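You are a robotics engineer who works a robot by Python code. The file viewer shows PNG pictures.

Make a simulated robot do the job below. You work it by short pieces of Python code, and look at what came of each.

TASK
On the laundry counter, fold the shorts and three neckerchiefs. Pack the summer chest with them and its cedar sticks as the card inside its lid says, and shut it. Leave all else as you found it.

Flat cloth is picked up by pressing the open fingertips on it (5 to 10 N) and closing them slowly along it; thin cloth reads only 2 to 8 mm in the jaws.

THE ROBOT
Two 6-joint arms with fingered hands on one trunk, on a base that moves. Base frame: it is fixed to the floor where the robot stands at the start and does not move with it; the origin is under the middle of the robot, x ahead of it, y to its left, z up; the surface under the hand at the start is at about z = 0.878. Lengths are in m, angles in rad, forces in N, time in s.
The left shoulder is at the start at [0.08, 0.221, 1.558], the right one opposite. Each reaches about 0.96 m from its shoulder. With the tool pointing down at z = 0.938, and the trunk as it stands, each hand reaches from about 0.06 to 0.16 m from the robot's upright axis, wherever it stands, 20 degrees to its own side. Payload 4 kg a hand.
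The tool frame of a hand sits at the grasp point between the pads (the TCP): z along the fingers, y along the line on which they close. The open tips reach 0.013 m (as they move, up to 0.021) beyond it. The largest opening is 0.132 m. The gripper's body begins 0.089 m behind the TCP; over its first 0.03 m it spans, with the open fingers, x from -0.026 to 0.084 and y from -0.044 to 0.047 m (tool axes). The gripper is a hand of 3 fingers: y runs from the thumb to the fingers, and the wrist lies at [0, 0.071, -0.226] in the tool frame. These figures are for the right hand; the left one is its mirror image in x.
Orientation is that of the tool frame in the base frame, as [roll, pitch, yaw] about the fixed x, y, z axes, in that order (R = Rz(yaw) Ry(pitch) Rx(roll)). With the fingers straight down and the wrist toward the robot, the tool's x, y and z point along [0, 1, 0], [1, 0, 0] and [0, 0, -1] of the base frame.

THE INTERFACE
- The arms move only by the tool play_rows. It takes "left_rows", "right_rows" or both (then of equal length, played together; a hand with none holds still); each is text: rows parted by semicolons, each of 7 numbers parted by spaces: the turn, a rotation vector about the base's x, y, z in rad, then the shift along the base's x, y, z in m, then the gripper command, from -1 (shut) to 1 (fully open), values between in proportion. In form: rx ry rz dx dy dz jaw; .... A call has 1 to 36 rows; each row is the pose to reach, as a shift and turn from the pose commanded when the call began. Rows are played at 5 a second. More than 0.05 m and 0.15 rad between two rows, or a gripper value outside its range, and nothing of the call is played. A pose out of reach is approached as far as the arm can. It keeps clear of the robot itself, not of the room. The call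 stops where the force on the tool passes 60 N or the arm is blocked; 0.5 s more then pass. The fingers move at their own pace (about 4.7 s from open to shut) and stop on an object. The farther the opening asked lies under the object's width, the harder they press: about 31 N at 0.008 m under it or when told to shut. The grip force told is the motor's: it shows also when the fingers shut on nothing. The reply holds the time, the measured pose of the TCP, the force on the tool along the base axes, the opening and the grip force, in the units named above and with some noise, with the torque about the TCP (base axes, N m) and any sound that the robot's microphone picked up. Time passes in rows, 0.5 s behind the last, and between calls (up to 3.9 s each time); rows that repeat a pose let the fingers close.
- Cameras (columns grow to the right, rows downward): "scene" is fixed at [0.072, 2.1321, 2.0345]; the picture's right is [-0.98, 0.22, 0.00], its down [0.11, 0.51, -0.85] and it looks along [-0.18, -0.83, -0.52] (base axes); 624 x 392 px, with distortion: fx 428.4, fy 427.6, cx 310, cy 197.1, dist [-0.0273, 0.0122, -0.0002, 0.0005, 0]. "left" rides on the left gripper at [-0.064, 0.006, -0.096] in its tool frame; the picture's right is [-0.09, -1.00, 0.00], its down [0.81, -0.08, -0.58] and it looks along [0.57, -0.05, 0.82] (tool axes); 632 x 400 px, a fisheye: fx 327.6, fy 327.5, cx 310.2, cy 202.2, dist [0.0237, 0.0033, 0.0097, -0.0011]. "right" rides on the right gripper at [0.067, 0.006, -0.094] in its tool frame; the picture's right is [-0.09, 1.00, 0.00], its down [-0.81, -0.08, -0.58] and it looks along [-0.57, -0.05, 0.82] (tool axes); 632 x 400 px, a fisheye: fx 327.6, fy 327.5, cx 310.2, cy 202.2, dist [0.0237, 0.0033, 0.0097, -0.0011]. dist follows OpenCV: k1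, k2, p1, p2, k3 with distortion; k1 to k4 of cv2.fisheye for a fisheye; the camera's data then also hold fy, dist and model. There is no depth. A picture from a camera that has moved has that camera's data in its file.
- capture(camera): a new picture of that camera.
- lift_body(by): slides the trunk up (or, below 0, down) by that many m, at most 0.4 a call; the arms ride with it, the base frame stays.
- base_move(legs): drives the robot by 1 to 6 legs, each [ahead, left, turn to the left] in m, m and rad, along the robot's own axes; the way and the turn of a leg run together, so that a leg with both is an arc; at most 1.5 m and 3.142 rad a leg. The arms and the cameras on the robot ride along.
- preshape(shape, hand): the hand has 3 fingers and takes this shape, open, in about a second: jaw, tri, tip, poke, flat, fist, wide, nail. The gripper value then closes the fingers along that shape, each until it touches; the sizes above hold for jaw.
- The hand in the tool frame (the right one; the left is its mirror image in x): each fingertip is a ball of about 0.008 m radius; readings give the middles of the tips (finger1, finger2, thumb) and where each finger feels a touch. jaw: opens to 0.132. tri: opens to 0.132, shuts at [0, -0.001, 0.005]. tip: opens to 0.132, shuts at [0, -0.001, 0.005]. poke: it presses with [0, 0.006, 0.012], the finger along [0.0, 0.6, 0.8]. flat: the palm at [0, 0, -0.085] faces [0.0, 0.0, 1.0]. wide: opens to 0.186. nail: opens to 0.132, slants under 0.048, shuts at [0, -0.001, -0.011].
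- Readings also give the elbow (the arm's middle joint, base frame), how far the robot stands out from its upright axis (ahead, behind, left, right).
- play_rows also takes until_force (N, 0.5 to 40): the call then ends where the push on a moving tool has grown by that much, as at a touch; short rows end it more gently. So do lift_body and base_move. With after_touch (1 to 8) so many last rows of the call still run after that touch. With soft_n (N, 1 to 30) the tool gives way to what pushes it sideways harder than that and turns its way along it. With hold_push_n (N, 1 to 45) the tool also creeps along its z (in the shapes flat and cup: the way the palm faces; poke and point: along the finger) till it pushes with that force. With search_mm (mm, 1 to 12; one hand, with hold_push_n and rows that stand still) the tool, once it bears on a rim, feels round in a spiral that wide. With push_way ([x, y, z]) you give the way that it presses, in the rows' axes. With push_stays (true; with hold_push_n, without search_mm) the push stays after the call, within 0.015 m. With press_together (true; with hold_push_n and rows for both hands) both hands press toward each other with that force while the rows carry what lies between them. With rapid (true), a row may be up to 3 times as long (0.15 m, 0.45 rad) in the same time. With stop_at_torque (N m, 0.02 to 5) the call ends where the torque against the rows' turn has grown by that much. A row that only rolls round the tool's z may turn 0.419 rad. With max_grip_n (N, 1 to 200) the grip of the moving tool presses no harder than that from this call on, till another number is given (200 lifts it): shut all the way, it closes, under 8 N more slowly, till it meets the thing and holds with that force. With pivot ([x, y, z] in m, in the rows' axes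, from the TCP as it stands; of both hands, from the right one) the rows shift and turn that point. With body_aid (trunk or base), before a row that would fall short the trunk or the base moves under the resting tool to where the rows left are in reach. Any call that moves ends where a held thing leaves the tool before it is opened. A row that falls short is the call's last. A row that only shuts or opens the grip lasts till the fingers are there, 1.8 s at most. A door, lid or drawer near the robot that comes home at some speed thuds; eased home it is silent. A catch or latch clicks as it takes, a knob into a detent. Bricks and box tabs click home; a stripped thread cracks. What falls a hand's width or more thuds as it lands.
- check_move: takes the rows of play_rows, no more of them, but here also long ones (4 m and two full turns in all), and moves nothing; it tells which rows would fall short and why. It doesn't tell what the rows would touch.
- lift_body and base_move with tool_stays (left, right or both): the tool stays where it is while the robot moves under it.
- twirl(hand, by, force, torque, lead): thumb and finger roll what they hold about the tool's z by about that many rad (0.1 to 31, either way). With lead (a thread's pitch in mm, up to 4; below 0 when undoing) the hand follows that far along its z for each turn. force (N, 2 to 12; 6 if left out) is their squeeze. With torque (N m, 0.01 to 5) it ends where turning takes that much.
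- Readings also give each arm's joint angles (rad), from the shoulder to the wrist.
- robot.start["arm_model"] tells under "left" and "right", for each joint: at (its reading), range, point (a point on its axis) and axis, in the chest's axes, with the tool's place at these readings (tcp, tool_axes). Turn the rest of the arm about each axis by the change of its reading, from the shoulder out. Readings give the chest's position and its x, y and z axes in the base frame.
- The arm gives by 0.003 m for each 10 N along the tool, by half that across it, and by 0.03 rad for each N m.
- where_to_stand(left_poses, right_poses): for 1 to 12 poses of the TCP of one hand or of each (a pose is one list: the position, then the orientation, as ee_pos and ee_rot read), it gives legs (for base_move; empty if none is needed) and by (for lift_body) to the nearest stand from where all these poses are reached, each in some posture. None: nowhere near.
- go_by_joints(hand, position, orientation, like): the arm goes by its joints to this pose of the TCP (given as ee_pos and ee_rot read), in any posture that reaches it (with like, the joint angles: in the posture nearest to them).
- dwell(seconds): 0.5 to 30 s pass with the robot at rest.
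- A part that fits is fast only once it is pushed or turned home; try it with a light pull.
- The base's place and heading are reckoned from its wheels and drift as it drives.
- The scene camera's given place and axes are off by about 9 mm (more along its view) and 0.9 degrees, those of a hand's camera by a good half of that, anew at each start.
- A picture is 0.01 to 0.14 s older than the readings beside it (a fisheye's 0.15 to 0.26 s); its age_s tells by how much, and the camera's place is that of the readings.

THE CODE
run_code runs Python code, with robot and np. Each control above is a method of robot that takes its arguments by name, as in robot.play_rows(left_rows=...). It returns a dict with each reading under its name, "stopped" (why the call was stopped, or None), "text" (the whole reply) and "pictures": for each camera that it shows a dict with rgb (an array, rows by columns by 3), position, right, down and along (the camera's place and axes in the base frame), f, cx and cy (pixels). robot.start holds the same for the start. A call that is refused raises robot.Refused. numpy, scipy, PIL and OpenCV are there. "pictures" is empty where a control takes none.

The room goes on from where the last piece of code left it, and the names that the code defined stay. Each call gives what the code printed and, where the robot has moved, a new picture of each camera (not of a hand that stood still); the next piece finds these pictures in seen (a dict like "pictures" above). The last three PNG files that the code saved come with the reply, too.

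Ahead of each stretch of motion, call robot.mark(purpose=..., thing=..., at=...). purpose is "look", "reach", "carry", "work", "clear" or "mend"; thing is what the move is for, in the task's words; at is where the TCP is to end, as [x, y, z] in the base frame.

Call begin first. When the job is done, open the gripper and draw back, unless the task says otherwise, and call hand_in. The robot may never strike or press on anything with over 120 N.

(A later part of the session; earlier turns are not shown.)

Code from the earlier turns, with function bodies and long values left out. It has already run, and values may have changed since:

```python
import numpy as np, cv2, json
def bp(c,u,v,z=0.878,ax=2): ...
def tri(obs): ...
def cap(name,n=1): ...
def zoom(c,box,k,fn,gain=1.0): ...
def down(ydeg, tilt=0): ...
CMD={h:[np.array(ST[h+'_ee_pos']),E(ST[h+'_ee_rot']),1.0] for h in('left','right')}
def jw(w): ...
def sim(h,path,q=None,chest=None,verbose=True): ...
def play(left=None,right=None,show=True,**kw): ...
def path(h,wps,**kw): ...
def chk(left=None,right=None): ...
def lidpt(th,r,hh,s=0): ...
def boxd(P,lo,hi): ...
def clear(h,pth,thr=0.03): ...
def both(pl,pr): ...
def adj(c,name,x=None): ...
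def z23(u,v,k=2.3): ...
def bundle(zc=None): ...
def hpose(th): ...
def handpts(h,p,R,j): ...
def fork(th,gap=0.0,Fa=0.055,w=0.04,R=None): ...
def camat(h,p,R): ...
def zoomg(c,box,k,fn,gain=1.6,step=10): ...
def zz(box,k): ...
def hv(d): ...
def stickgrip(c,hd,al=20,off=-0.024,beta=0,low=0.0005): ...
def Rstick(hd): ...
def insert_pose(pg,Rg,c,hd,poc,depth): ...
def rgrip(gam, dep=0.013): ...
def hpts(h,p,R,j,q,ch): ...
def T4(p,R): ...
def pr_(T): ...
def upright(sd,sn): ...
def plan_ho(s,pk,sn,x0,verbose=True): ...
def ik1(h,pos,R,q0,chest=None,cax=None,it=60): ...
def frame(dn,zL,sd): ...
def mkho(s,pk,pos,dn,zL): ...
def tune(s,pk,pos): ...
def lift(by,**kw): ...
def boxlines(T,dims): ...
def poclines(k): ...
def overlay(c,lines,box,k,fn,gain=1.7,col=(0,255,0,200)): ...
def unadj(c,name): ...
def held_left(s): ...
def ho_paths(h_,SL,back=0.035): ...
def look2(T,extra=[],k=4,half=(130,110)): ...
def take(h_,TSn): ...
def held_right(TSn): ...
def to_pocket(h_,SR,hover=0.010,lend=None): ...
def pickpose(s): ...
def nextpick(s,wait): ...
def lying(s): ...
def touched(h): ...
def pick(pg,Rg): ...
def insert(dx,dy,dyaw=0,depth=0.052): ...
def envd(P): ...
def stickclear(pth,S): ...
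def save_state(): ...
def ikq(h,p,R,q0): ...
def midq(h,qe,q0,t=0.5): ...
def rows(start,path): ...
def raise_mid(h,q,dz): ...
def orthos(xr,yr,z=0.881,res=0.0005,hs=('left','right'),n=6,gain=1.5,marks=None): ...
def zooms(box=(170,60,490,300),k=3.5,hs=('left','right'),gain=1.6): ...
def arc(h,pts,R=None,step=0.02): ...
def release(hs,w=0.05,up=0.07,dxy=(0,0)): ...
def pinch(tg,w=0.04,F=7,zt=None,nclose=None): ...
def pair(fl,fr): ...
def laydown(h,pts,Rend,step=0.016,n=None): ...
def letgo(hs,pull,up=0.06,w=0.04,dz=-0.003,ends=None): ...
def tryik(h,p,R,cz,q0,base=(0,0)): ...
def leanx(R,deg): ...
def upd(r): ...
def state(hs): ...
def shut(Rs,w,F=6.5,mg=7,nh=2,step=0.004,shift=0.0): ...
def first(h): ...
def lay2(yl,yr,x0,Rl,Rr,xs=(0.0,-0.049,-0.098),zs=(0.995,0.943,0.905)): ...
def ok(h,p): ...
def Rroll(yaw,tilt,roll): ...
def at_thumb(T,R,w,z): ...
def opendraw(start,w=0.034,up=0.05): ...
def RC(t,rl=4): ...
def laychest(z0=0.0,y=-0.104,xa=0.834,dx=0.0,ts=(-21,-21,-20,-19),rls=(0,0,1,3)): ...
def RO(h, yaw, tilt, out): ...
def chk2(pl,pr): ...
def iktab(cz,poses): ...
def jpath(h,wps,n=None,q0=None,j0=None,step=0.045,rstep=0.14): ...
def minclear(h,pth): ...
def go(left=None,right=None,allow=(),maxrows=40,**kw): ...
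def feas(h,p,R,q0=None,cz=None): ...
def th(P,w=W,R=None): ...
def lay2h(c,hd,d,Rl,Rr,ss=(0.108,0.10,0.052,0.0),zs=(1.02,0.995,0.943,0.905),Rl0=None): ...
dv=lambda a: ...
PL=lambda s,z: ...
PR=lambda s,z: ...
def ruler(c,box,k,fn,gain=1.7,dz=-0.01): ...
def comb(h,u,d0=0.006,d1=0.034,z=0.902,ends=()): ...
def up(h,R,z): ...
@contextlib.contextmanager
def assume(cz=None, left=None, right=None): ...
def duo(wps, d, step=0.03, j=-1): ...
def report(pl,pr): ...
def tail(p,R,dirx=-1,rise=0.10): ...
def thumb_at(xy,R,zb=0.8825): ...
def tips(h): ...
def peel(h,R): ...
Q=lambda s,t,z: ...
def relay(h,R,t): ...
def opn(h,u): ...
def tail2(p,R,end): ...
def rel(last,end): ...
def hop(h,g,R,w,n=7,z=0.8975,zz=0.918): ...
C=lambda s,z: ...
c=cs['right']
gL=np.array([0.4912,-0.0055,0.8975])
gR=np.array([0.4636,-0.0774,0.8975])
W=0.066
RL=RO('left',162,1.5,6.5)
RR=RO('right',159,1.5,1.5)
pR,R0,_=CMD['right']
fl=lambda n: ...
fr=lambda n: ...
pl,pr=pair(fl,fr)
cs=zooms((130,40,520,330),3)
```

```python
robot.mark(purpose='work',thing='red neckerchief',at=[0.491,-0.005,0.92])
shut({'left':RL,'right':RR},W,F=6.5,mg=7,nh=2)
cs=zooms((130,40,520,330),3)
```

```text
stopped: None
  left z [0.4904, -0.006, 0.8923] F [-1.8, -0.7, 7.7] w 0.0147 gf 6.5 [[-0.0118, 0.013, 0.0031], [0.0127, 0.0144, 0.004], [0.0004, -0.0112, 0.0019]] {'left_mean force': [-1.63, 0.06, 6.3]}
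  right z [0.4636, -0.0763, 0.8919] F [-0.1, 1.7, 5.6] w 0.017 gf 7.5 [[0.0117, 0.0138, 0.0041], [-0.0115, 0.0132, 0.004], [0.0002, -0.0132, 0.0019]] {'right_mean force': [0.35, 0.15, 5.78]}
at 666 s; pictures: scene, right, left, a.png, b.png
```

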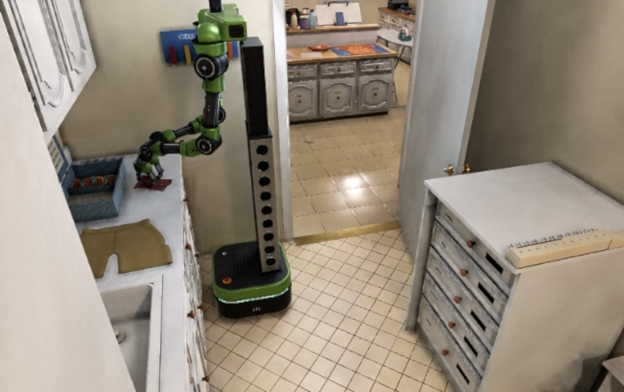

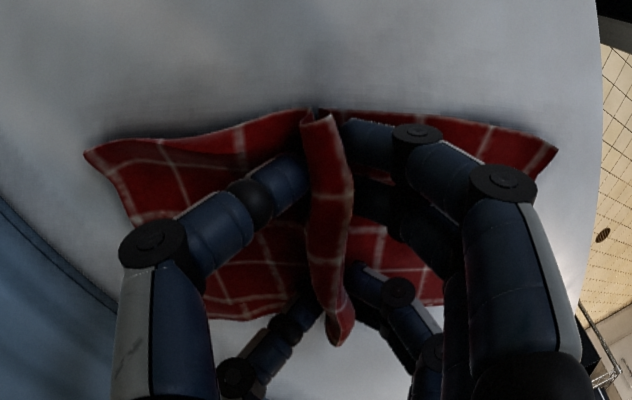

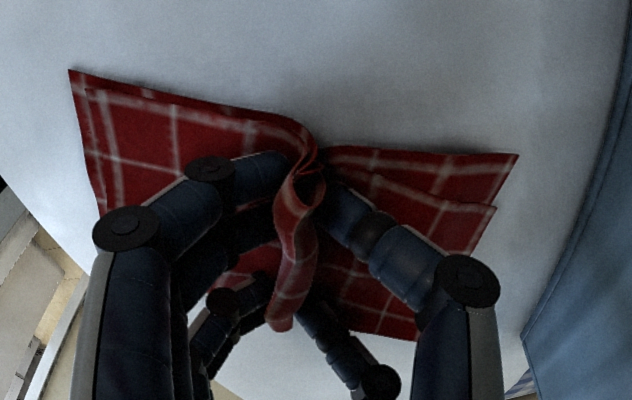

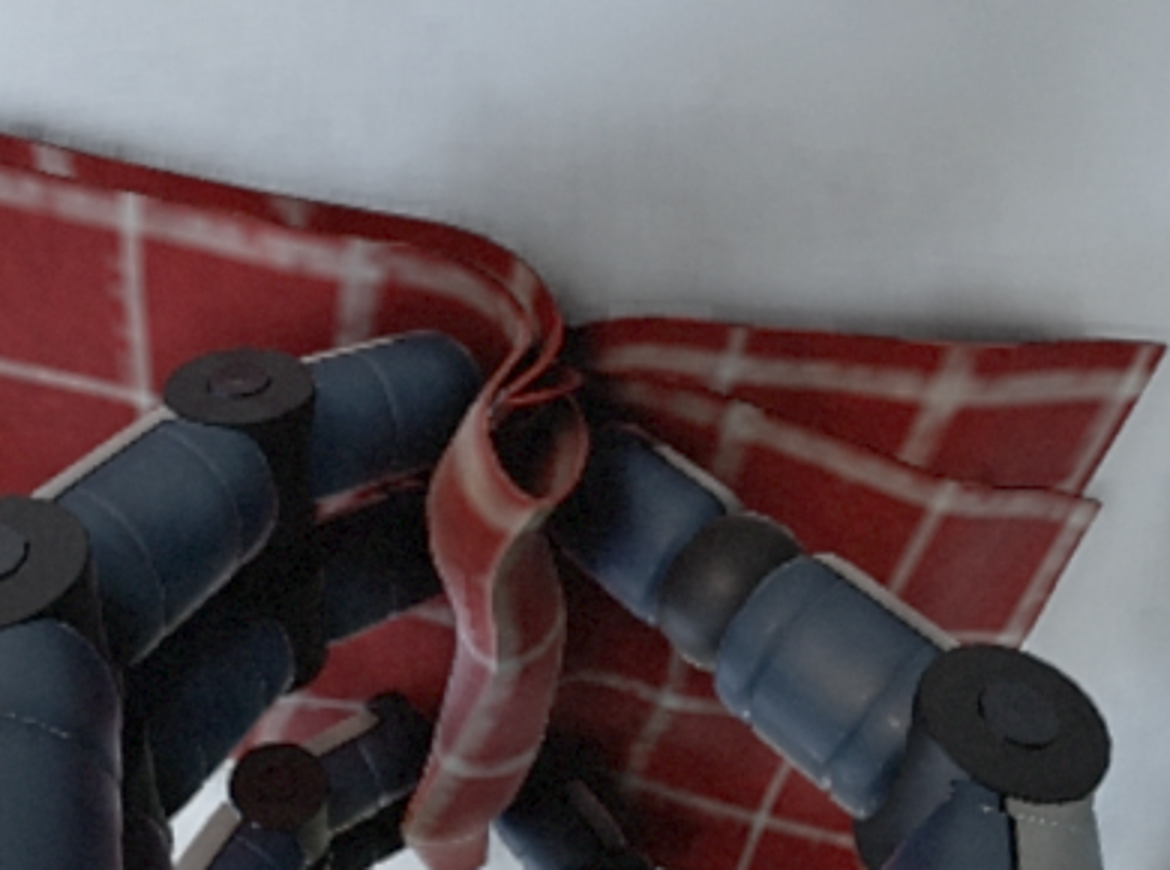

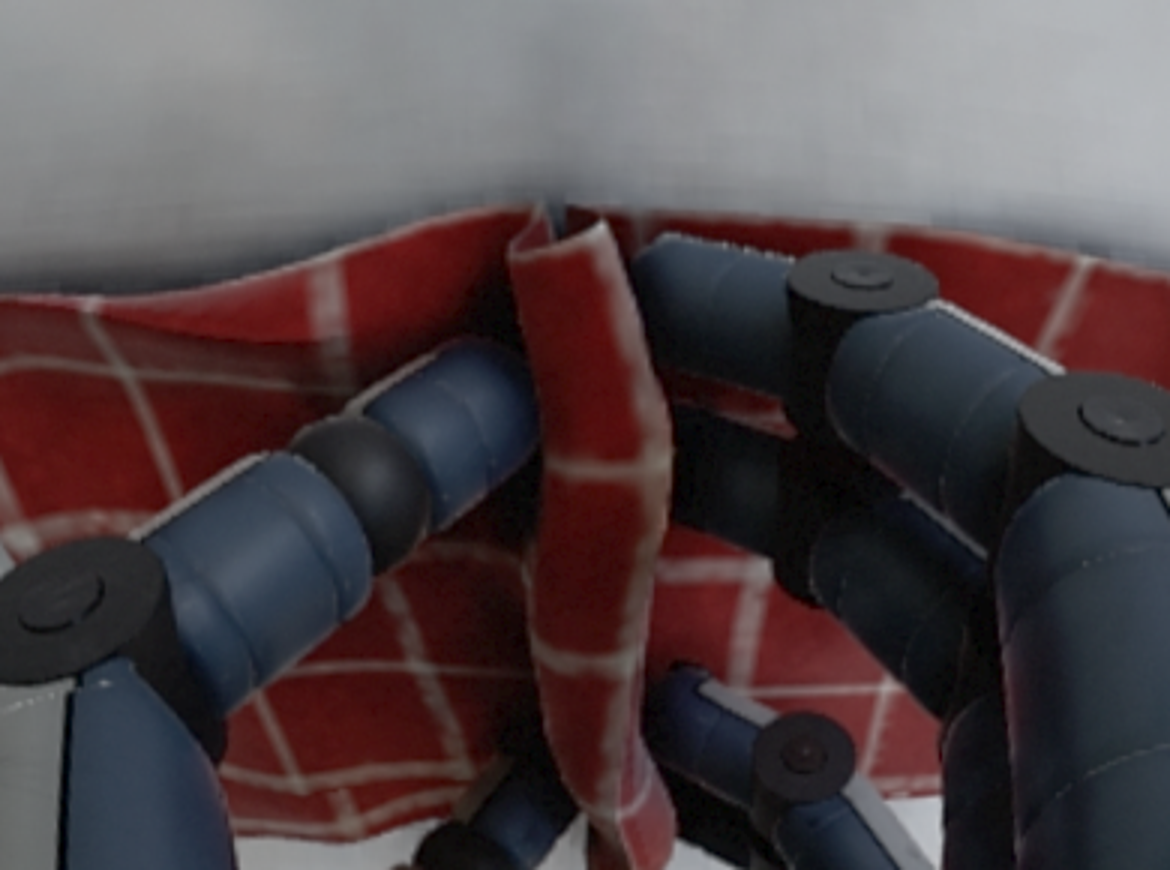

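```python
robot.mark(purpose='work',thing='red neckerchief',at=[0.49,-0.006,1.005])
pl,pr=up('left',RL,0.925),up('right',RR,0.925)
go(pl,pr,allow=('counter',));state(['left','right'])
cs=zooms((130,20,520,310),3)
```

```text
t 667.9 stopped None chest [0.0015, -0.0001, 1.5601]
  left pos [0.4905, -0.0054, 0.9206] rot [3.114, -0.115, -1.885] F [-1.3, -0.7, -3.0] T [-0.04, -0.27, -0.05] w 0.0074 gf 7.2 q [-0.471, 0.054, 0.0, 1.51, -0.01, -0.883, -2.943]
  right pos [0.4639, -0.0771, 0.9222] rot [3.115, 0.028, -1.936] F [0.0, 1.3, 0.3] T [-0.09, -0.01, 0.0] w 0.0108 gf 6.3 q [-0.466, -0.059, 0.0, 1.642, 2.627, 1.131, 0.955]
  left z [0.4905, -0.0054, 0.9206] F [-1.3, -0.7, -3.0] w 0.0074 gf 7.2 [[-0.0123, 0.0098, 0.0046], [0.0119, 0.0084, 0.0033], [0.0002, -0.0065, 0.0027]] {}
  right z [0.4639, -0.0771, 0.9222] F [0.0, 1.3, 0.3] w 0.0108 gf 6.3 [[0.0122, 0.0092, 0.0042], [-0.011, 0.0126, 0.0056], [-0.0003, -0.0106, 0.0018]] {}
at 668 s; pictures: scene, right, left, a.png, b.png
```

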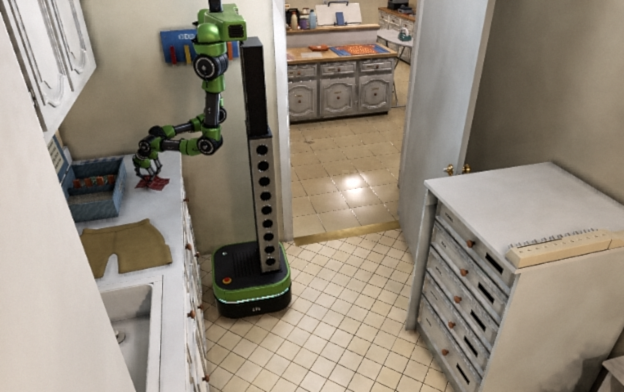

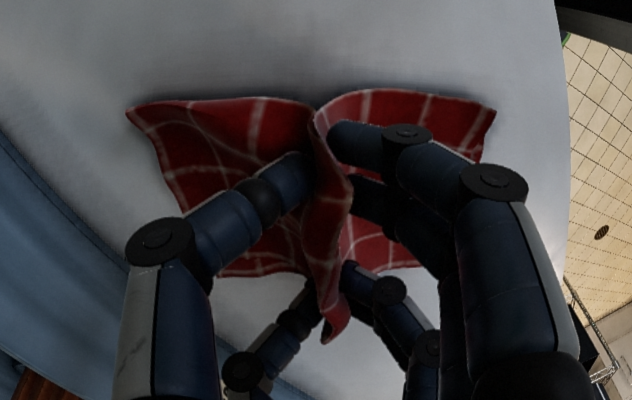

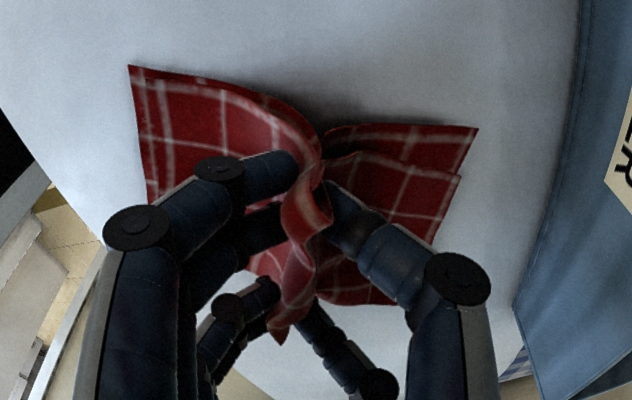

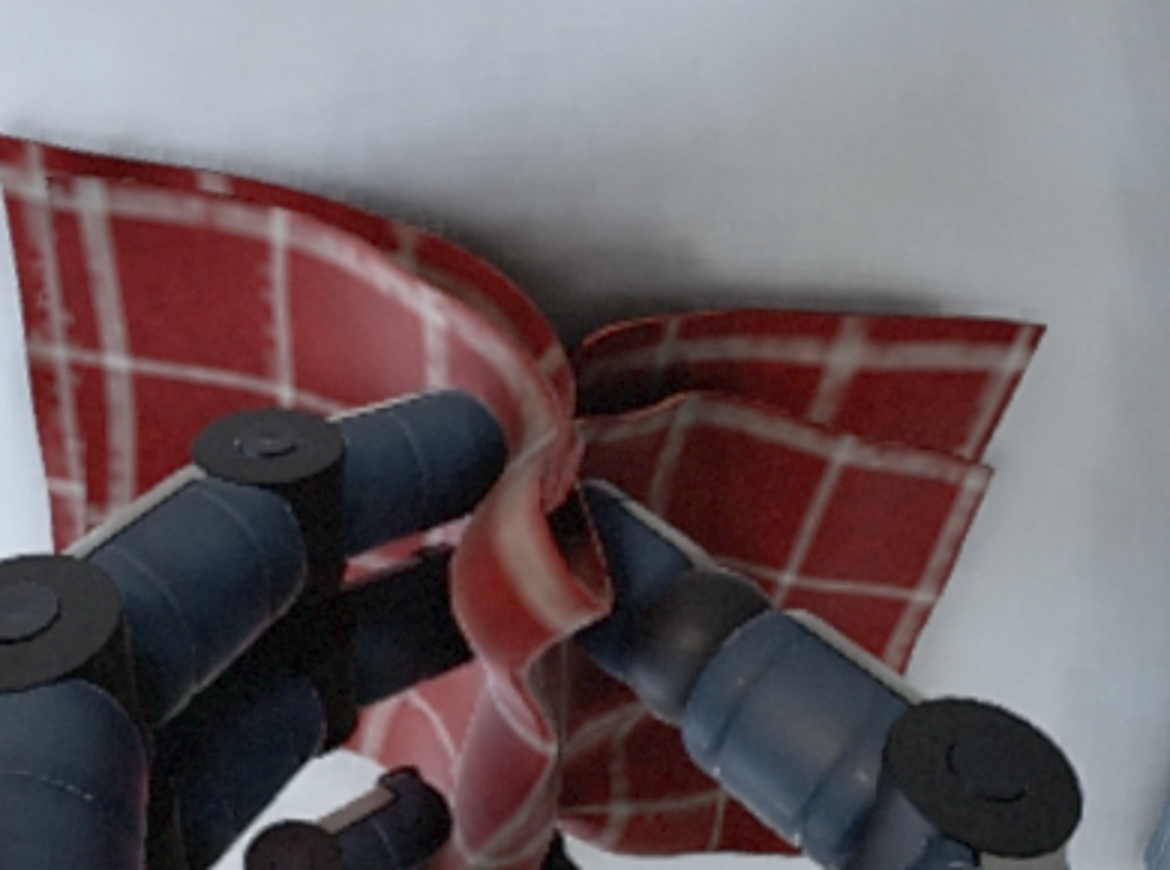

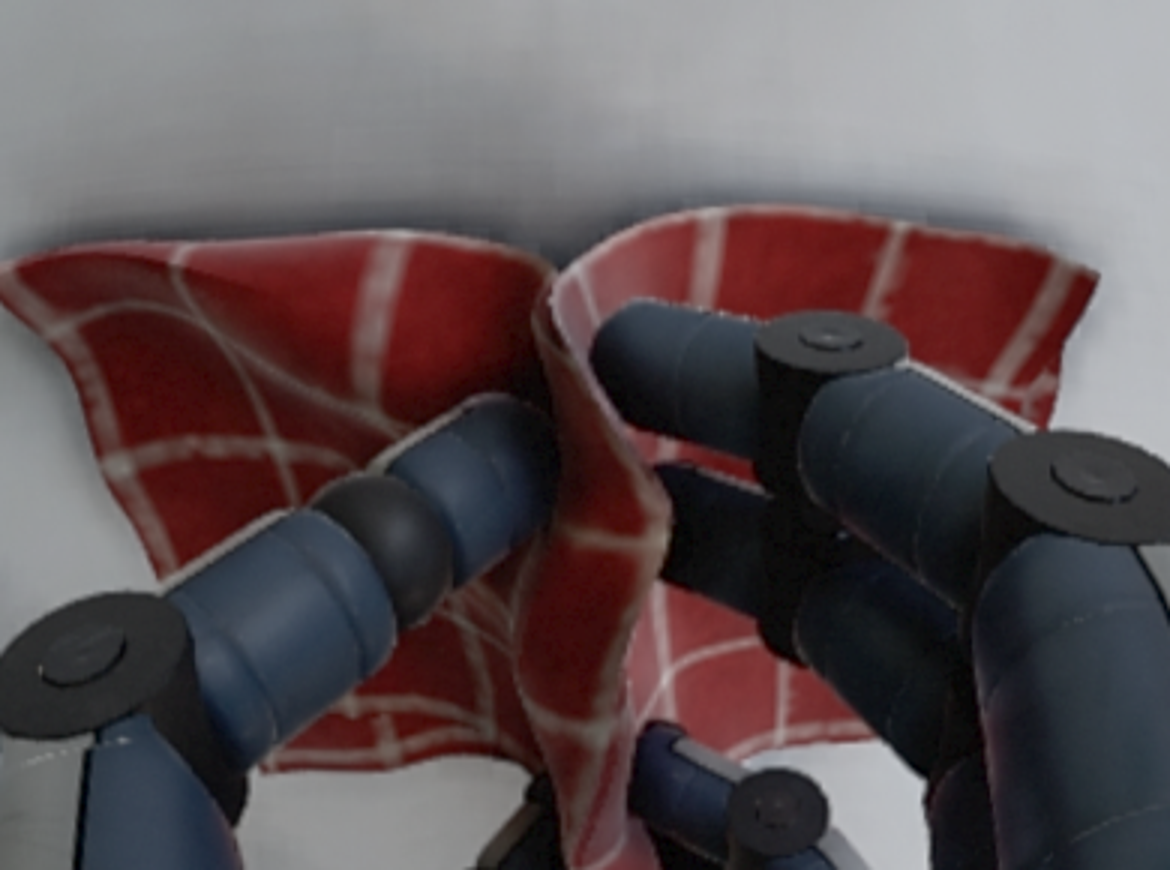

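```python
c0=(CMD['left'][0]+CMD['right'][0])/2
pl,pr=duo([(np.r_[c0[:2],1.008],159.3,RL,RR)],0.0745,step=0.018)
go(pl,pr);state(['left','right'])
cs=zooms((130,20,520,310),3)
c=cap('scene',5);zoom(c,(115,135,195,210),10,'c.png',1.2)
```

```text
t 669.6 stopped None chest [0.0014, -0.0001, 1.5601]
  left pos [0.4907, -0.006, 1.0037] rot [3.115, -0.115, -1.885] F [-1.3, -0.4, -2.9] T [-0.08, -0.29, -0.06] w 0.0074 gf 7.1 q [-0.473, 0.054, 0.0, 1.751, -0.009, -1.124, -2.944]
  right pos [0.4636, -0.0764, 1.0056] rot [3.115, 0.028, -1.936] F [0.6, 1.2, -0.1] T [-0.1, 0.07, -0.01] w 0.0099 gf 6.4 q [-0.468, -0.054, 0.0, 1.88, 2.665, 1.346, 0.836]
  left z [0.4907, -0.006, 1.0037] F [-1.3, -0.4, -2.9] w 0.0074 gf 7.1 [[-0.0123, 0.0098, 0.0046], [0.0119, 0.0084, 0.0033], [0.0002, -0.0065, 0.0027]] {}
  right z [0.4636, -0.0764, 1.0056] F [0.6, 1.2, -0.1] w 0.0099 gf 6.4 [[0.0122, 0.0092, 0.0042], [-0.0122, 0.0112, 0.0057], [-0.0003, -0.0106, 0.0018]] {}
at 671 s; pictures: scene, right, left, a.png, b.png, c.png
```

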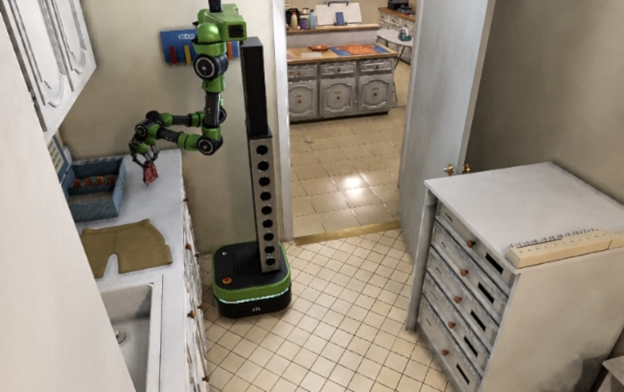

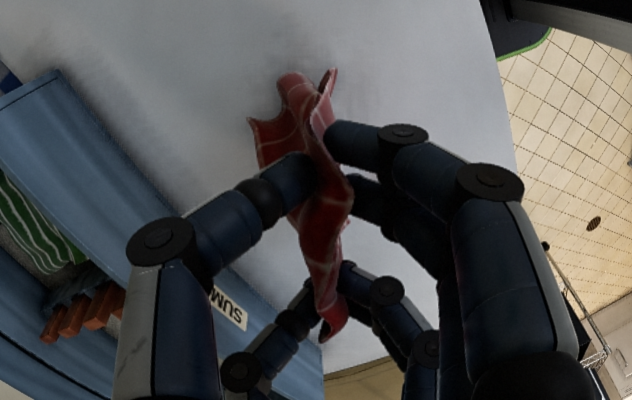

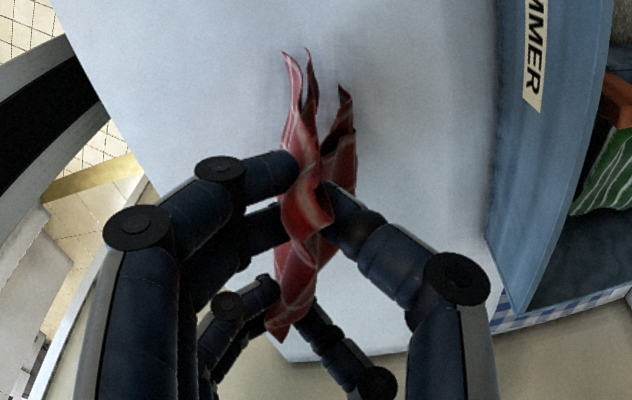

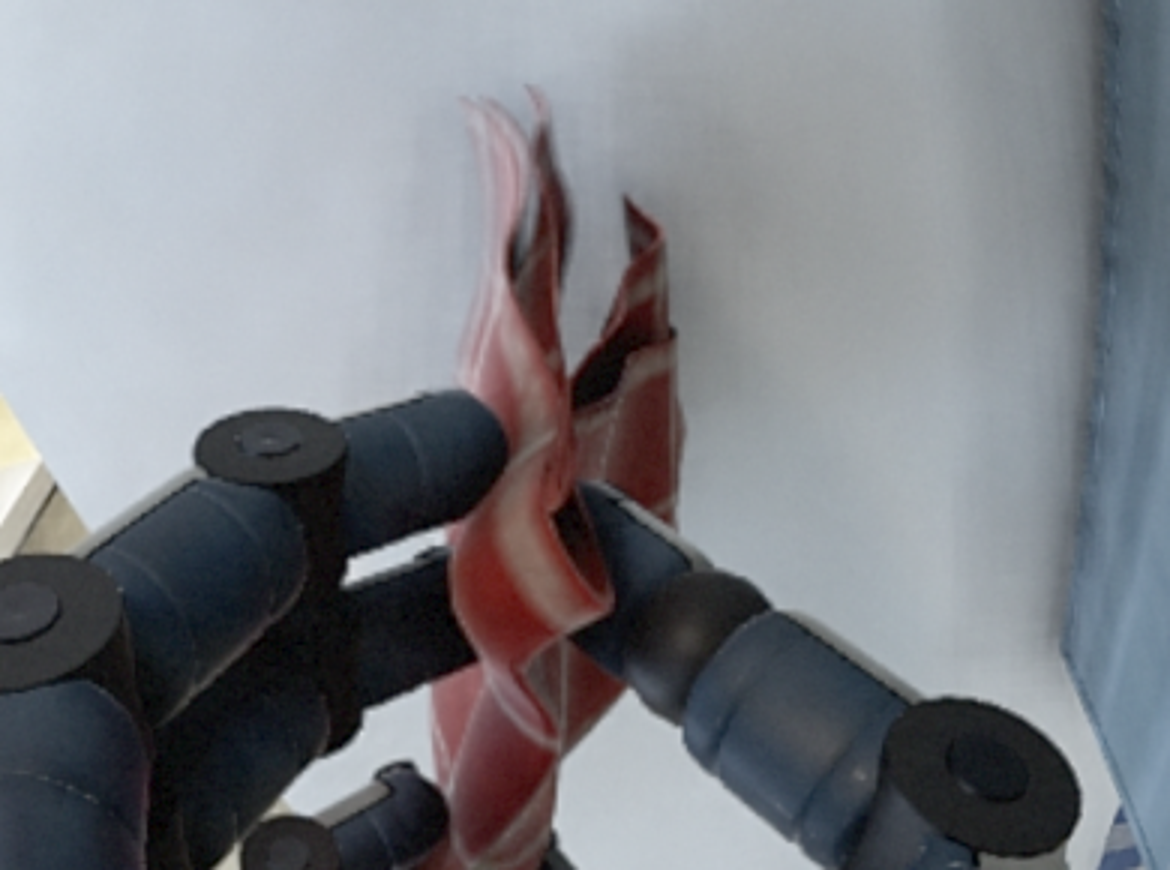

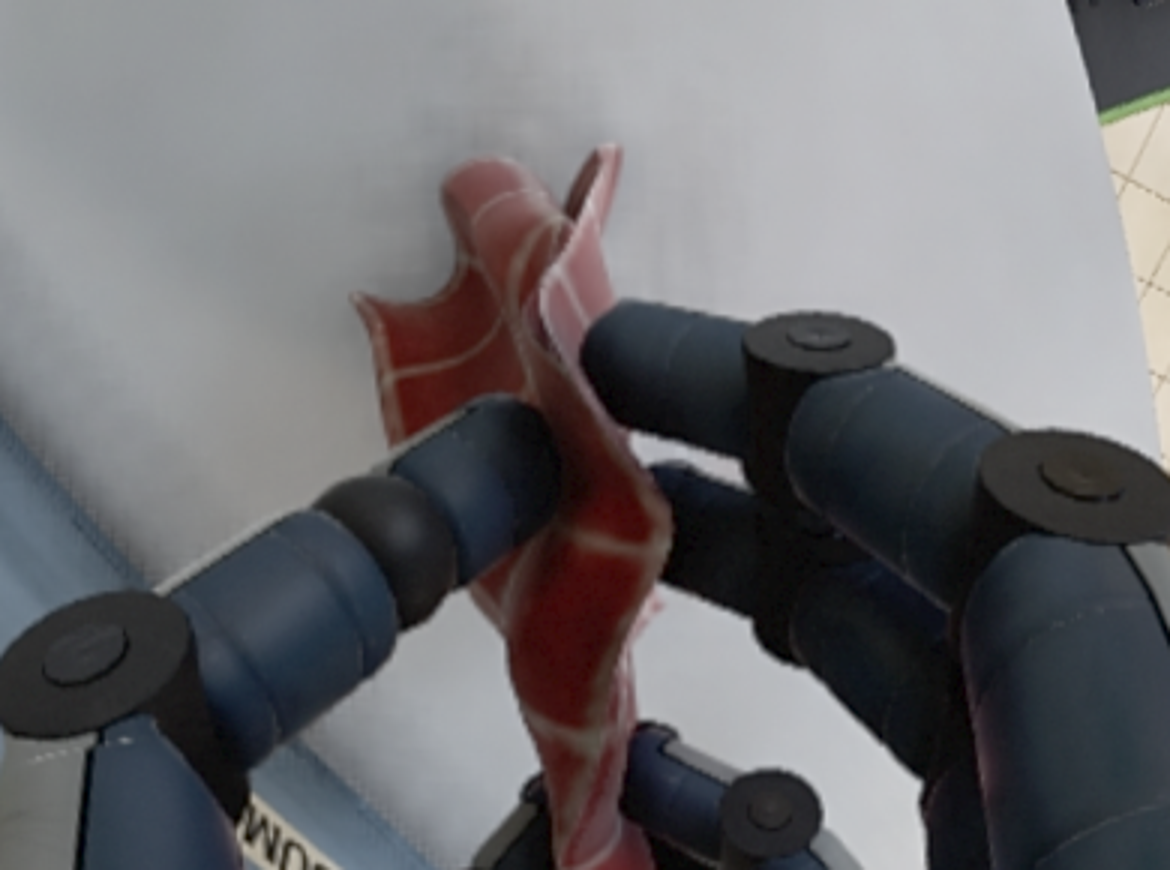

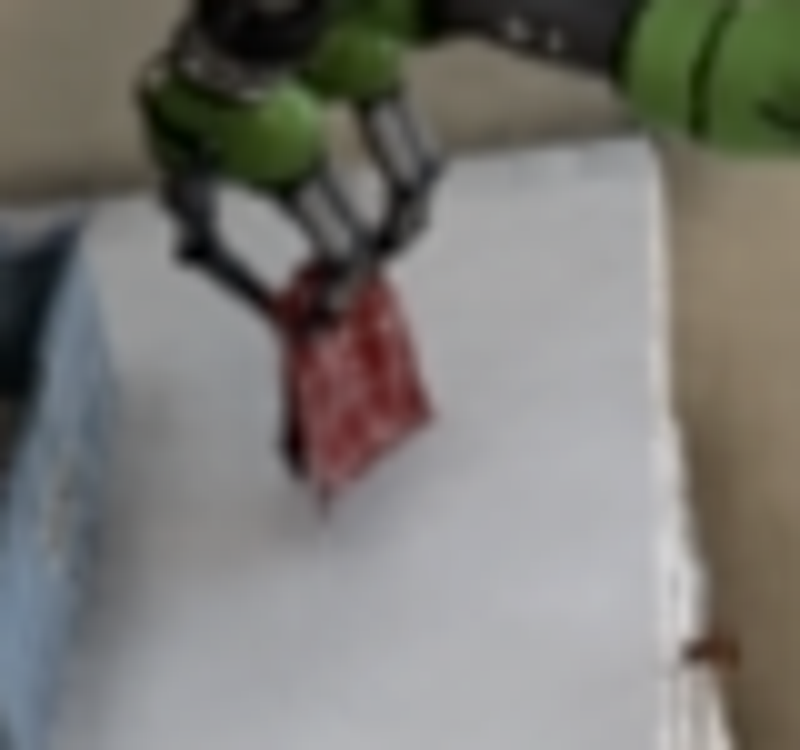

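```python
D=0.0745
pl,pr=duo([((0.50,-0.07,1.085),162,RO('left',164,-5,5),RO('right',161,-5,1)),
           ((0.60,-0.118,1.135),167,RO('left',167,-14,4.5),down(164,-14)),
           ((0.70,-0.103,1.135),175,RO('left',173,-20,5),down(170,-20)),
           ((0.805,-0.099,1.13),177,RO('left',175,-20,6),down(171,-20))],D,step=0.03)
report(pl,pr);print(chk2(pl,pr))
with assume(1.56-0.10,pl,pr):
    ql,qr=duo([((0.824,-0.097,1.02),177,RO('left',175,-16,6),down(171,-16)),((0.812,-0.098,1.003),177,RO('left',175,-16,6),down(171,-16)),((0.785,-0.099,0.987),177,RO('left',175,-16,6),down(171,-16)),((0.762,-0.10,0.959),177,RO('left',175,-16,6),down(171,-16)),((0.741,-0.101,0.93),177,RO('left',172,-6,6),down(167,-6))],D,step=0.012)
    report(ql,qr)
```

```text
left n 16 bad rows [] maxerr 0.0000 max dq 0.16 qend [-0.4   0.79  0.88 -0.32 -0.65 -2.66] q5 range -1.23 -0.65 wrist [ 0.43 -0.04  1.25] [0.67 0.03 1.34]
     {}
right n 16 bad rows [] maxerr 0.0000 max dq 0.14 qend [-0.18  0.62  1.17  2.74  0.82  0.46] q5 range 0.82 1.42 wrist [ 0.4  -0.12  1.25] [ 0.66 -0.06  1.34]
     {}
   arms apart: (-0.018, 7, (np.int64(13), np.int64(13)))
every row is in reach
left n 14 bad rows [] maxerr 0.0001 max dq 0.16 qend [-0.41  0.77  0.7  -0.18 -0.68 -2.75] q5 range -0.68 -0.56 wrist [ 0.64 -0.03  1.15] [ 0.7  -0.02  1.22]
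     {'div': 0.022, 'sticks': 0.013}
right n 14 bad rows [] maxerr 0.0002 max dq 0.10 qend [-0.18  0.57  1.06  2.77  0.91  0.53] q5 range 0.79 0.91 wrist [ 0.63 -0.12  1.15] [ 0.69 -0.11  1.22]
     {'chest': 0.022}
   arms apart: (-0.016, 0, (np.int64(13), np.int64(13)))
at 671 s; pictures: scene
```

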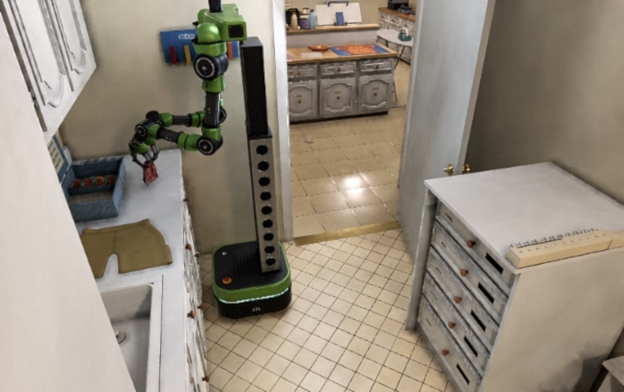

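```python
pl,pr=duo([((0.50,-0.07,1.085),162,RO('left',164,-5,6),RO('right',161,-5,1.5)),
           ((0.60,-0.115,1.135),167,RO('left',167,-14,6),RO('right',164,-14,0.5)),
           ((0.70,-0.103,1.135),175,RO('left',173,-20,6),down(170,-20)),
           ((0.808,-0.099,1.13),177,RO('left',175,-20,6.5),down(171,-20))],D,step=0.03)
report(pl,pr);t=chk2(pl,pr);print(t)
assert 'every row' in t
robot.mark(purpose='carry',thing='red neckerchief',at=[0.741,-0.064,0.93])
go(pl,pr)
lift(-0.095)
cs=zooms((130,0,520,290),3)
```

```text
left n 16 bad rows [] maxerr 0.0000 max dq 0.17 qend [-0.39  0.8   0.86 -0.3  -0.63 -2.67] q5 range -1.22 -0.63 wrist [ 0.43 -0.03  1.25] [0.67 0.03 1.34]
     {}
right n 16 bad rows [] maxerr 0.0000 max dq 0.14 qend [-0.18  0.63  1.16  2.74  0.81  0.46] q5 range 0.81 1.41 wrist [ 0.4  -0.12  1.25] [ 0.66 -0.06  1.34]
     {}
   arms apart: (-0.014, 12, (np.int64(13), np.int64(13)))
every row is in reach
t 674.7 stopped None chest [0.0025, -0.0003, 1.5601]
  left pos [0.81, -0.0618, 1.1253] rot [-2.792, -0.103, -1.701] F [-0.2, -2.0, -3.0] T [0.14, -0.34, 0.03] w 0.0074 gf 7.0 q [-0.394, 0.789, 0.0, 0.864, -0.3, -0.632, -2.676]
  right pos [0.8064, -0.1369, 1.127] rot [-2.791, 0.0, -1.731] F [0.0, 1.4, 0.3] T [-0.12, 0.04, -0.05] w 0.0099 gf 7.3 q [-0.182, 0.625, 0.0, 1.166, 2.728, 0.81, 0.468]
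t 676.5 stopped None chest [0.0023, -0.0003, 1.4646]
  left pos [0.8098, -0.062, 1.0313] rot [-2.792, -0.105, -1.701] F [-0.1, -1.1, -3.4] T [0.0, -0.37, -0.02] w 0.0074 gf 6.7 q [-0.394, 0.787, 0.0, 0.871, -0.298, -0.635, -2.677]
  right pos [0.8063, -0.1372, 1.0327] rot [-2.791, 0.003, -1.73] F [0.1, 0.9, 0.6] T [-0.04, 0.07, -0.02] w 0.0099 gf 6.4 q [-0.18, 0.625, 0.0, 1.171, 2.733, 0.813, 0.466]
at 677 s; pictures: scene, right, left, a.png, b.png
```

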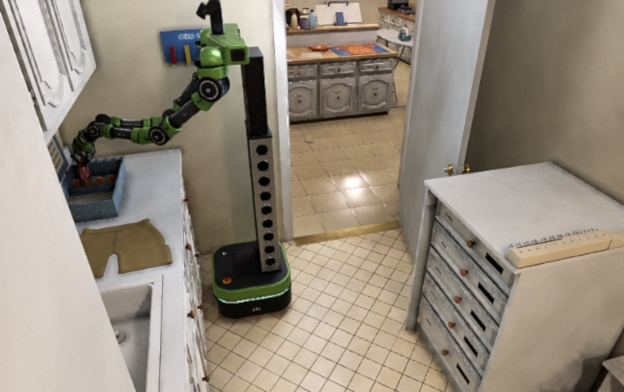

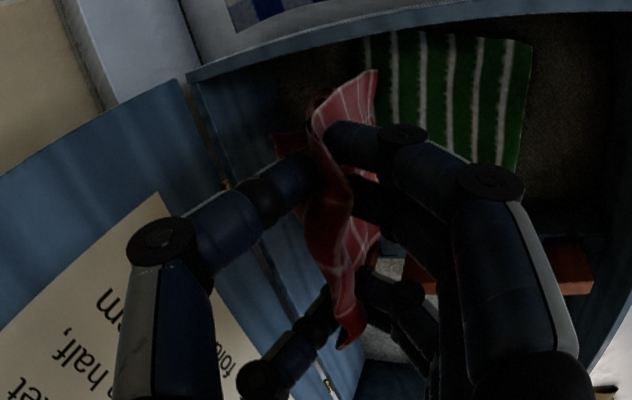

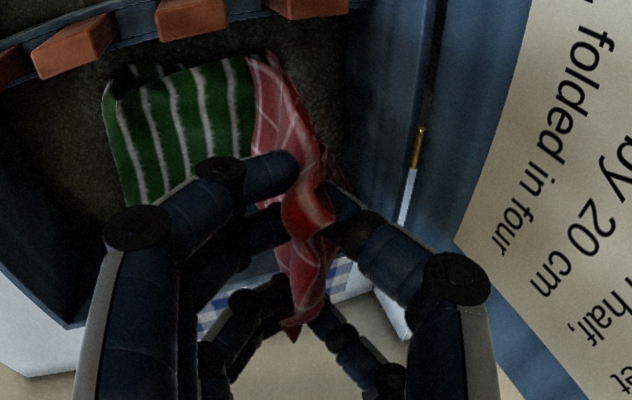

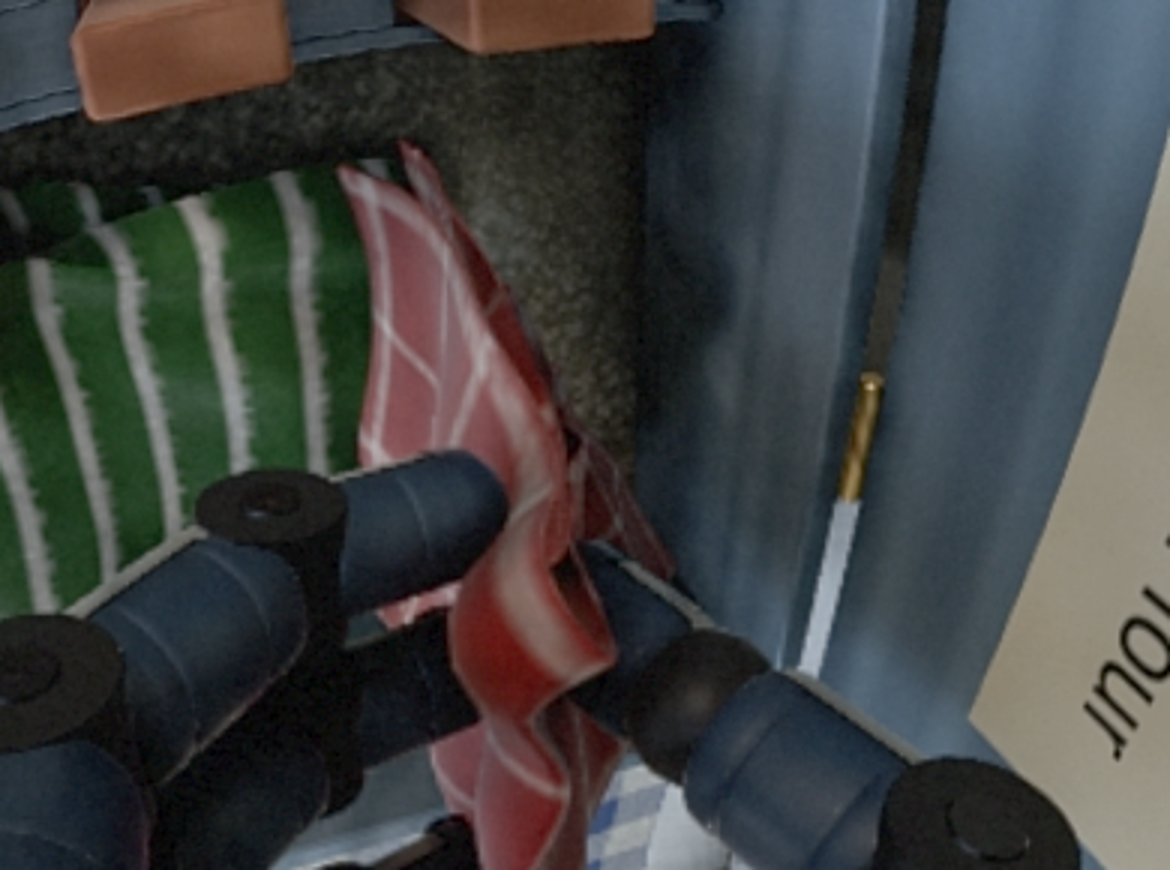

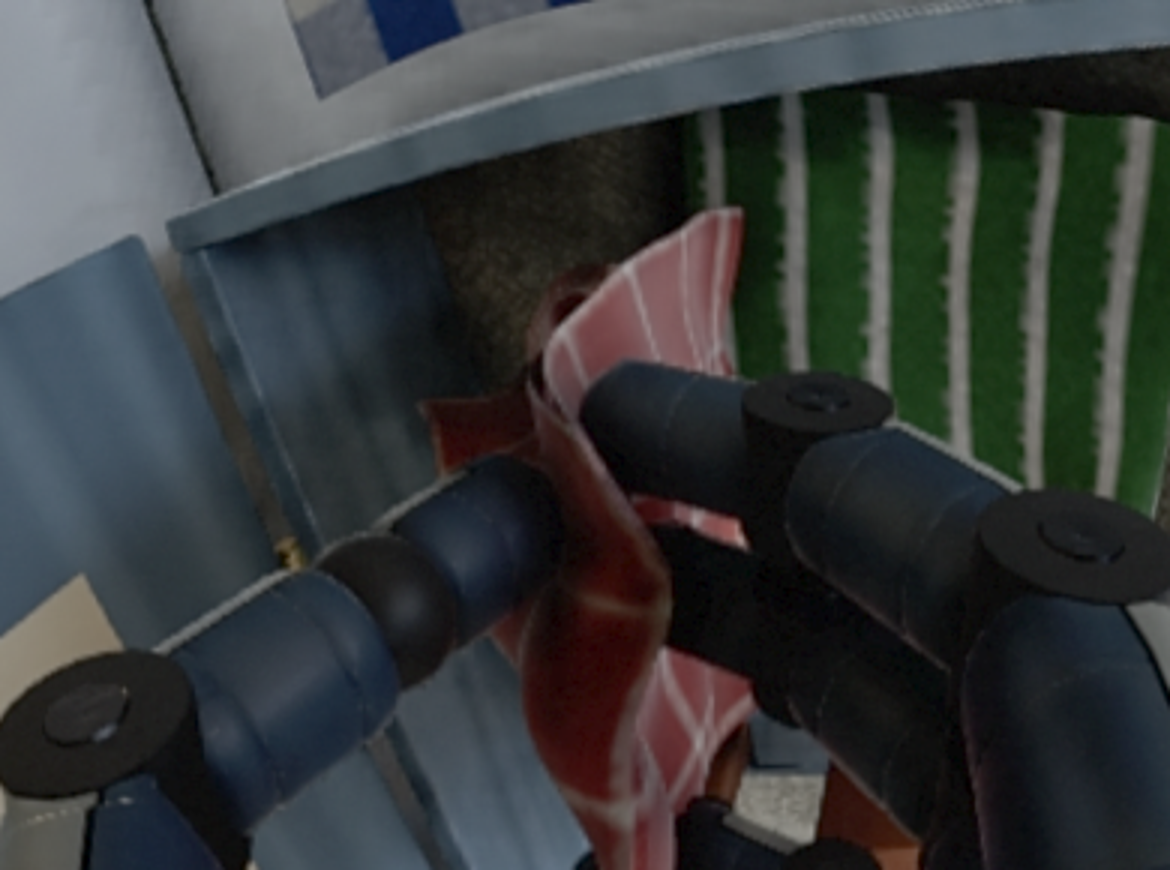

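```python
print(tri([(cs['left'],243.3,55.3),(cs['right'],381,236)]))
print(tri([(cs['left'],258,207),(cs['right'],377,69.5)]))
print(tri([(cs['left'],354,192),(cs['right'],270.5,134)]))
for uv in [(104,84),(115,100),(250,53),(120,190)]: print(np.round(bp(cs['left'],*uv,z=0.90),3))
for uv in [(533,42),(363,34),(518,170)]: print(np.round(bp(cs['right'],*uv,z=0.90),3))
```

```text
(array([ 0.809 , -0.0324,  0.9437]), [0.004965459695882103, 0.0049659325588721995])
(array([ 0.8031, -0.1518,  0.9319]), [0.0010814822746915138, 0.0010819699394953892])
(array([ 0.8673, -0.1282,  0.9637]), [2.0904862753646565e-05, 2.9289133214448164e-05])
[ 0.716 -0.045  0.9  ]
[ 0.72  -0.058  0.9  ]
[ 0.815 -0.044  0.9  ]
[ 0.699 -0.131  0.9  ]
[ 0.701 -0.157  0.9  ]
[ 0.814 -0.172  0.9  ]
[ 0.709 -0.063  0.9  ]
at 677 s; pictures: none, as the robot has not moved
```

```python
A=RO('left',175,-16,6.5);B=down(171,-16)
ql,qr=duo([((0.828,-0.099,1.017),177,A,B),((0.815,-0.10,0.998),177,A,B),((0.786,-0.101,0.983),177,A,B),((0.76,-0.102,0.957),177,A,B),((0.737,-0.103,0.93),177,RO('left',172,-6,6.5),down(167,-6))],D,step=0.012)
report(ql,qr);t=chk2(ql,qr);print(t)
assert 'every row' in t
go(ql,qr);state(['left','right'])
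cs=zooms((100,0,540,330),2.6)
```

```text
left n 14 bad rows [] maxerr 0.0002 max dq 0.18 qend [-0.41  0.76  0.72 -0.17 -0.68 -2.74] q5 range -0.68 -0.49 wrist [ 0.64 -0.03  1.15] [ 0.7  -0.02  1.22]
     {'div': 0.024, 'sticks': 0.015}
right n 14 bad rows [] maxerr 0.0002 max dq 0.11 qend [-0.18  0.55  1.08  2.77  0.9   0.52] q5 range 0.76 0.9 wrist [ 0.63 -0.12  1.15] [ 0.7  -0.12  1.22]
     {'chest': 0.02}
   arms apart: (-0.013, 9, (np.int64(13), np.int64(13)))
every row is in reach
t 680.3 stopped None chest [0.0025, -0.0004, 1.4646]
  left pos [0.739, -0.0655, 0.9293] rot [-3.033, -0.12, -1.725] F [0.7, -0.6, -2.1] T [0.0, -0.07, -0.07] w 0.0074 gf 7.3 q [-0.408, 0.74, 0.0, 0.742, -0.166, -0.679, -2.751]
  right pos [0.7351, -0.1399, 0.9296] rot [-3.042, -0.002, -1.796] F [0.4, 1.1, 0.3] T [-0.08, 0.07, -0.01] w 0.0094 gf 6.8 q [-0.18, 0.55, 0.0, 1.084, 2.773, 0.909, 0.522]
  left z [0.739, -0.0655, 0.9293] F [0.7, -0.6, -2.1] w 0.0074 gf 7.3 [[-0.0123, 0.0098, 0.0046], [0.0119, 0.0084, 0.0033], [0.0002, -0.0065, 0.0027]] {}
  right z [0.7351, -0.1399, 0.9296] F [0.4, 1.1, 0.3] w 0.0094 gf 6.8 [[0.0122, 0.0092, 0.0042], [-0.0118, 0.0089, 0.0029], [0.0, -0.0086, 0.0021]] {}
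at 680 s; pictures: scene, right, left, a.png, b.png
```

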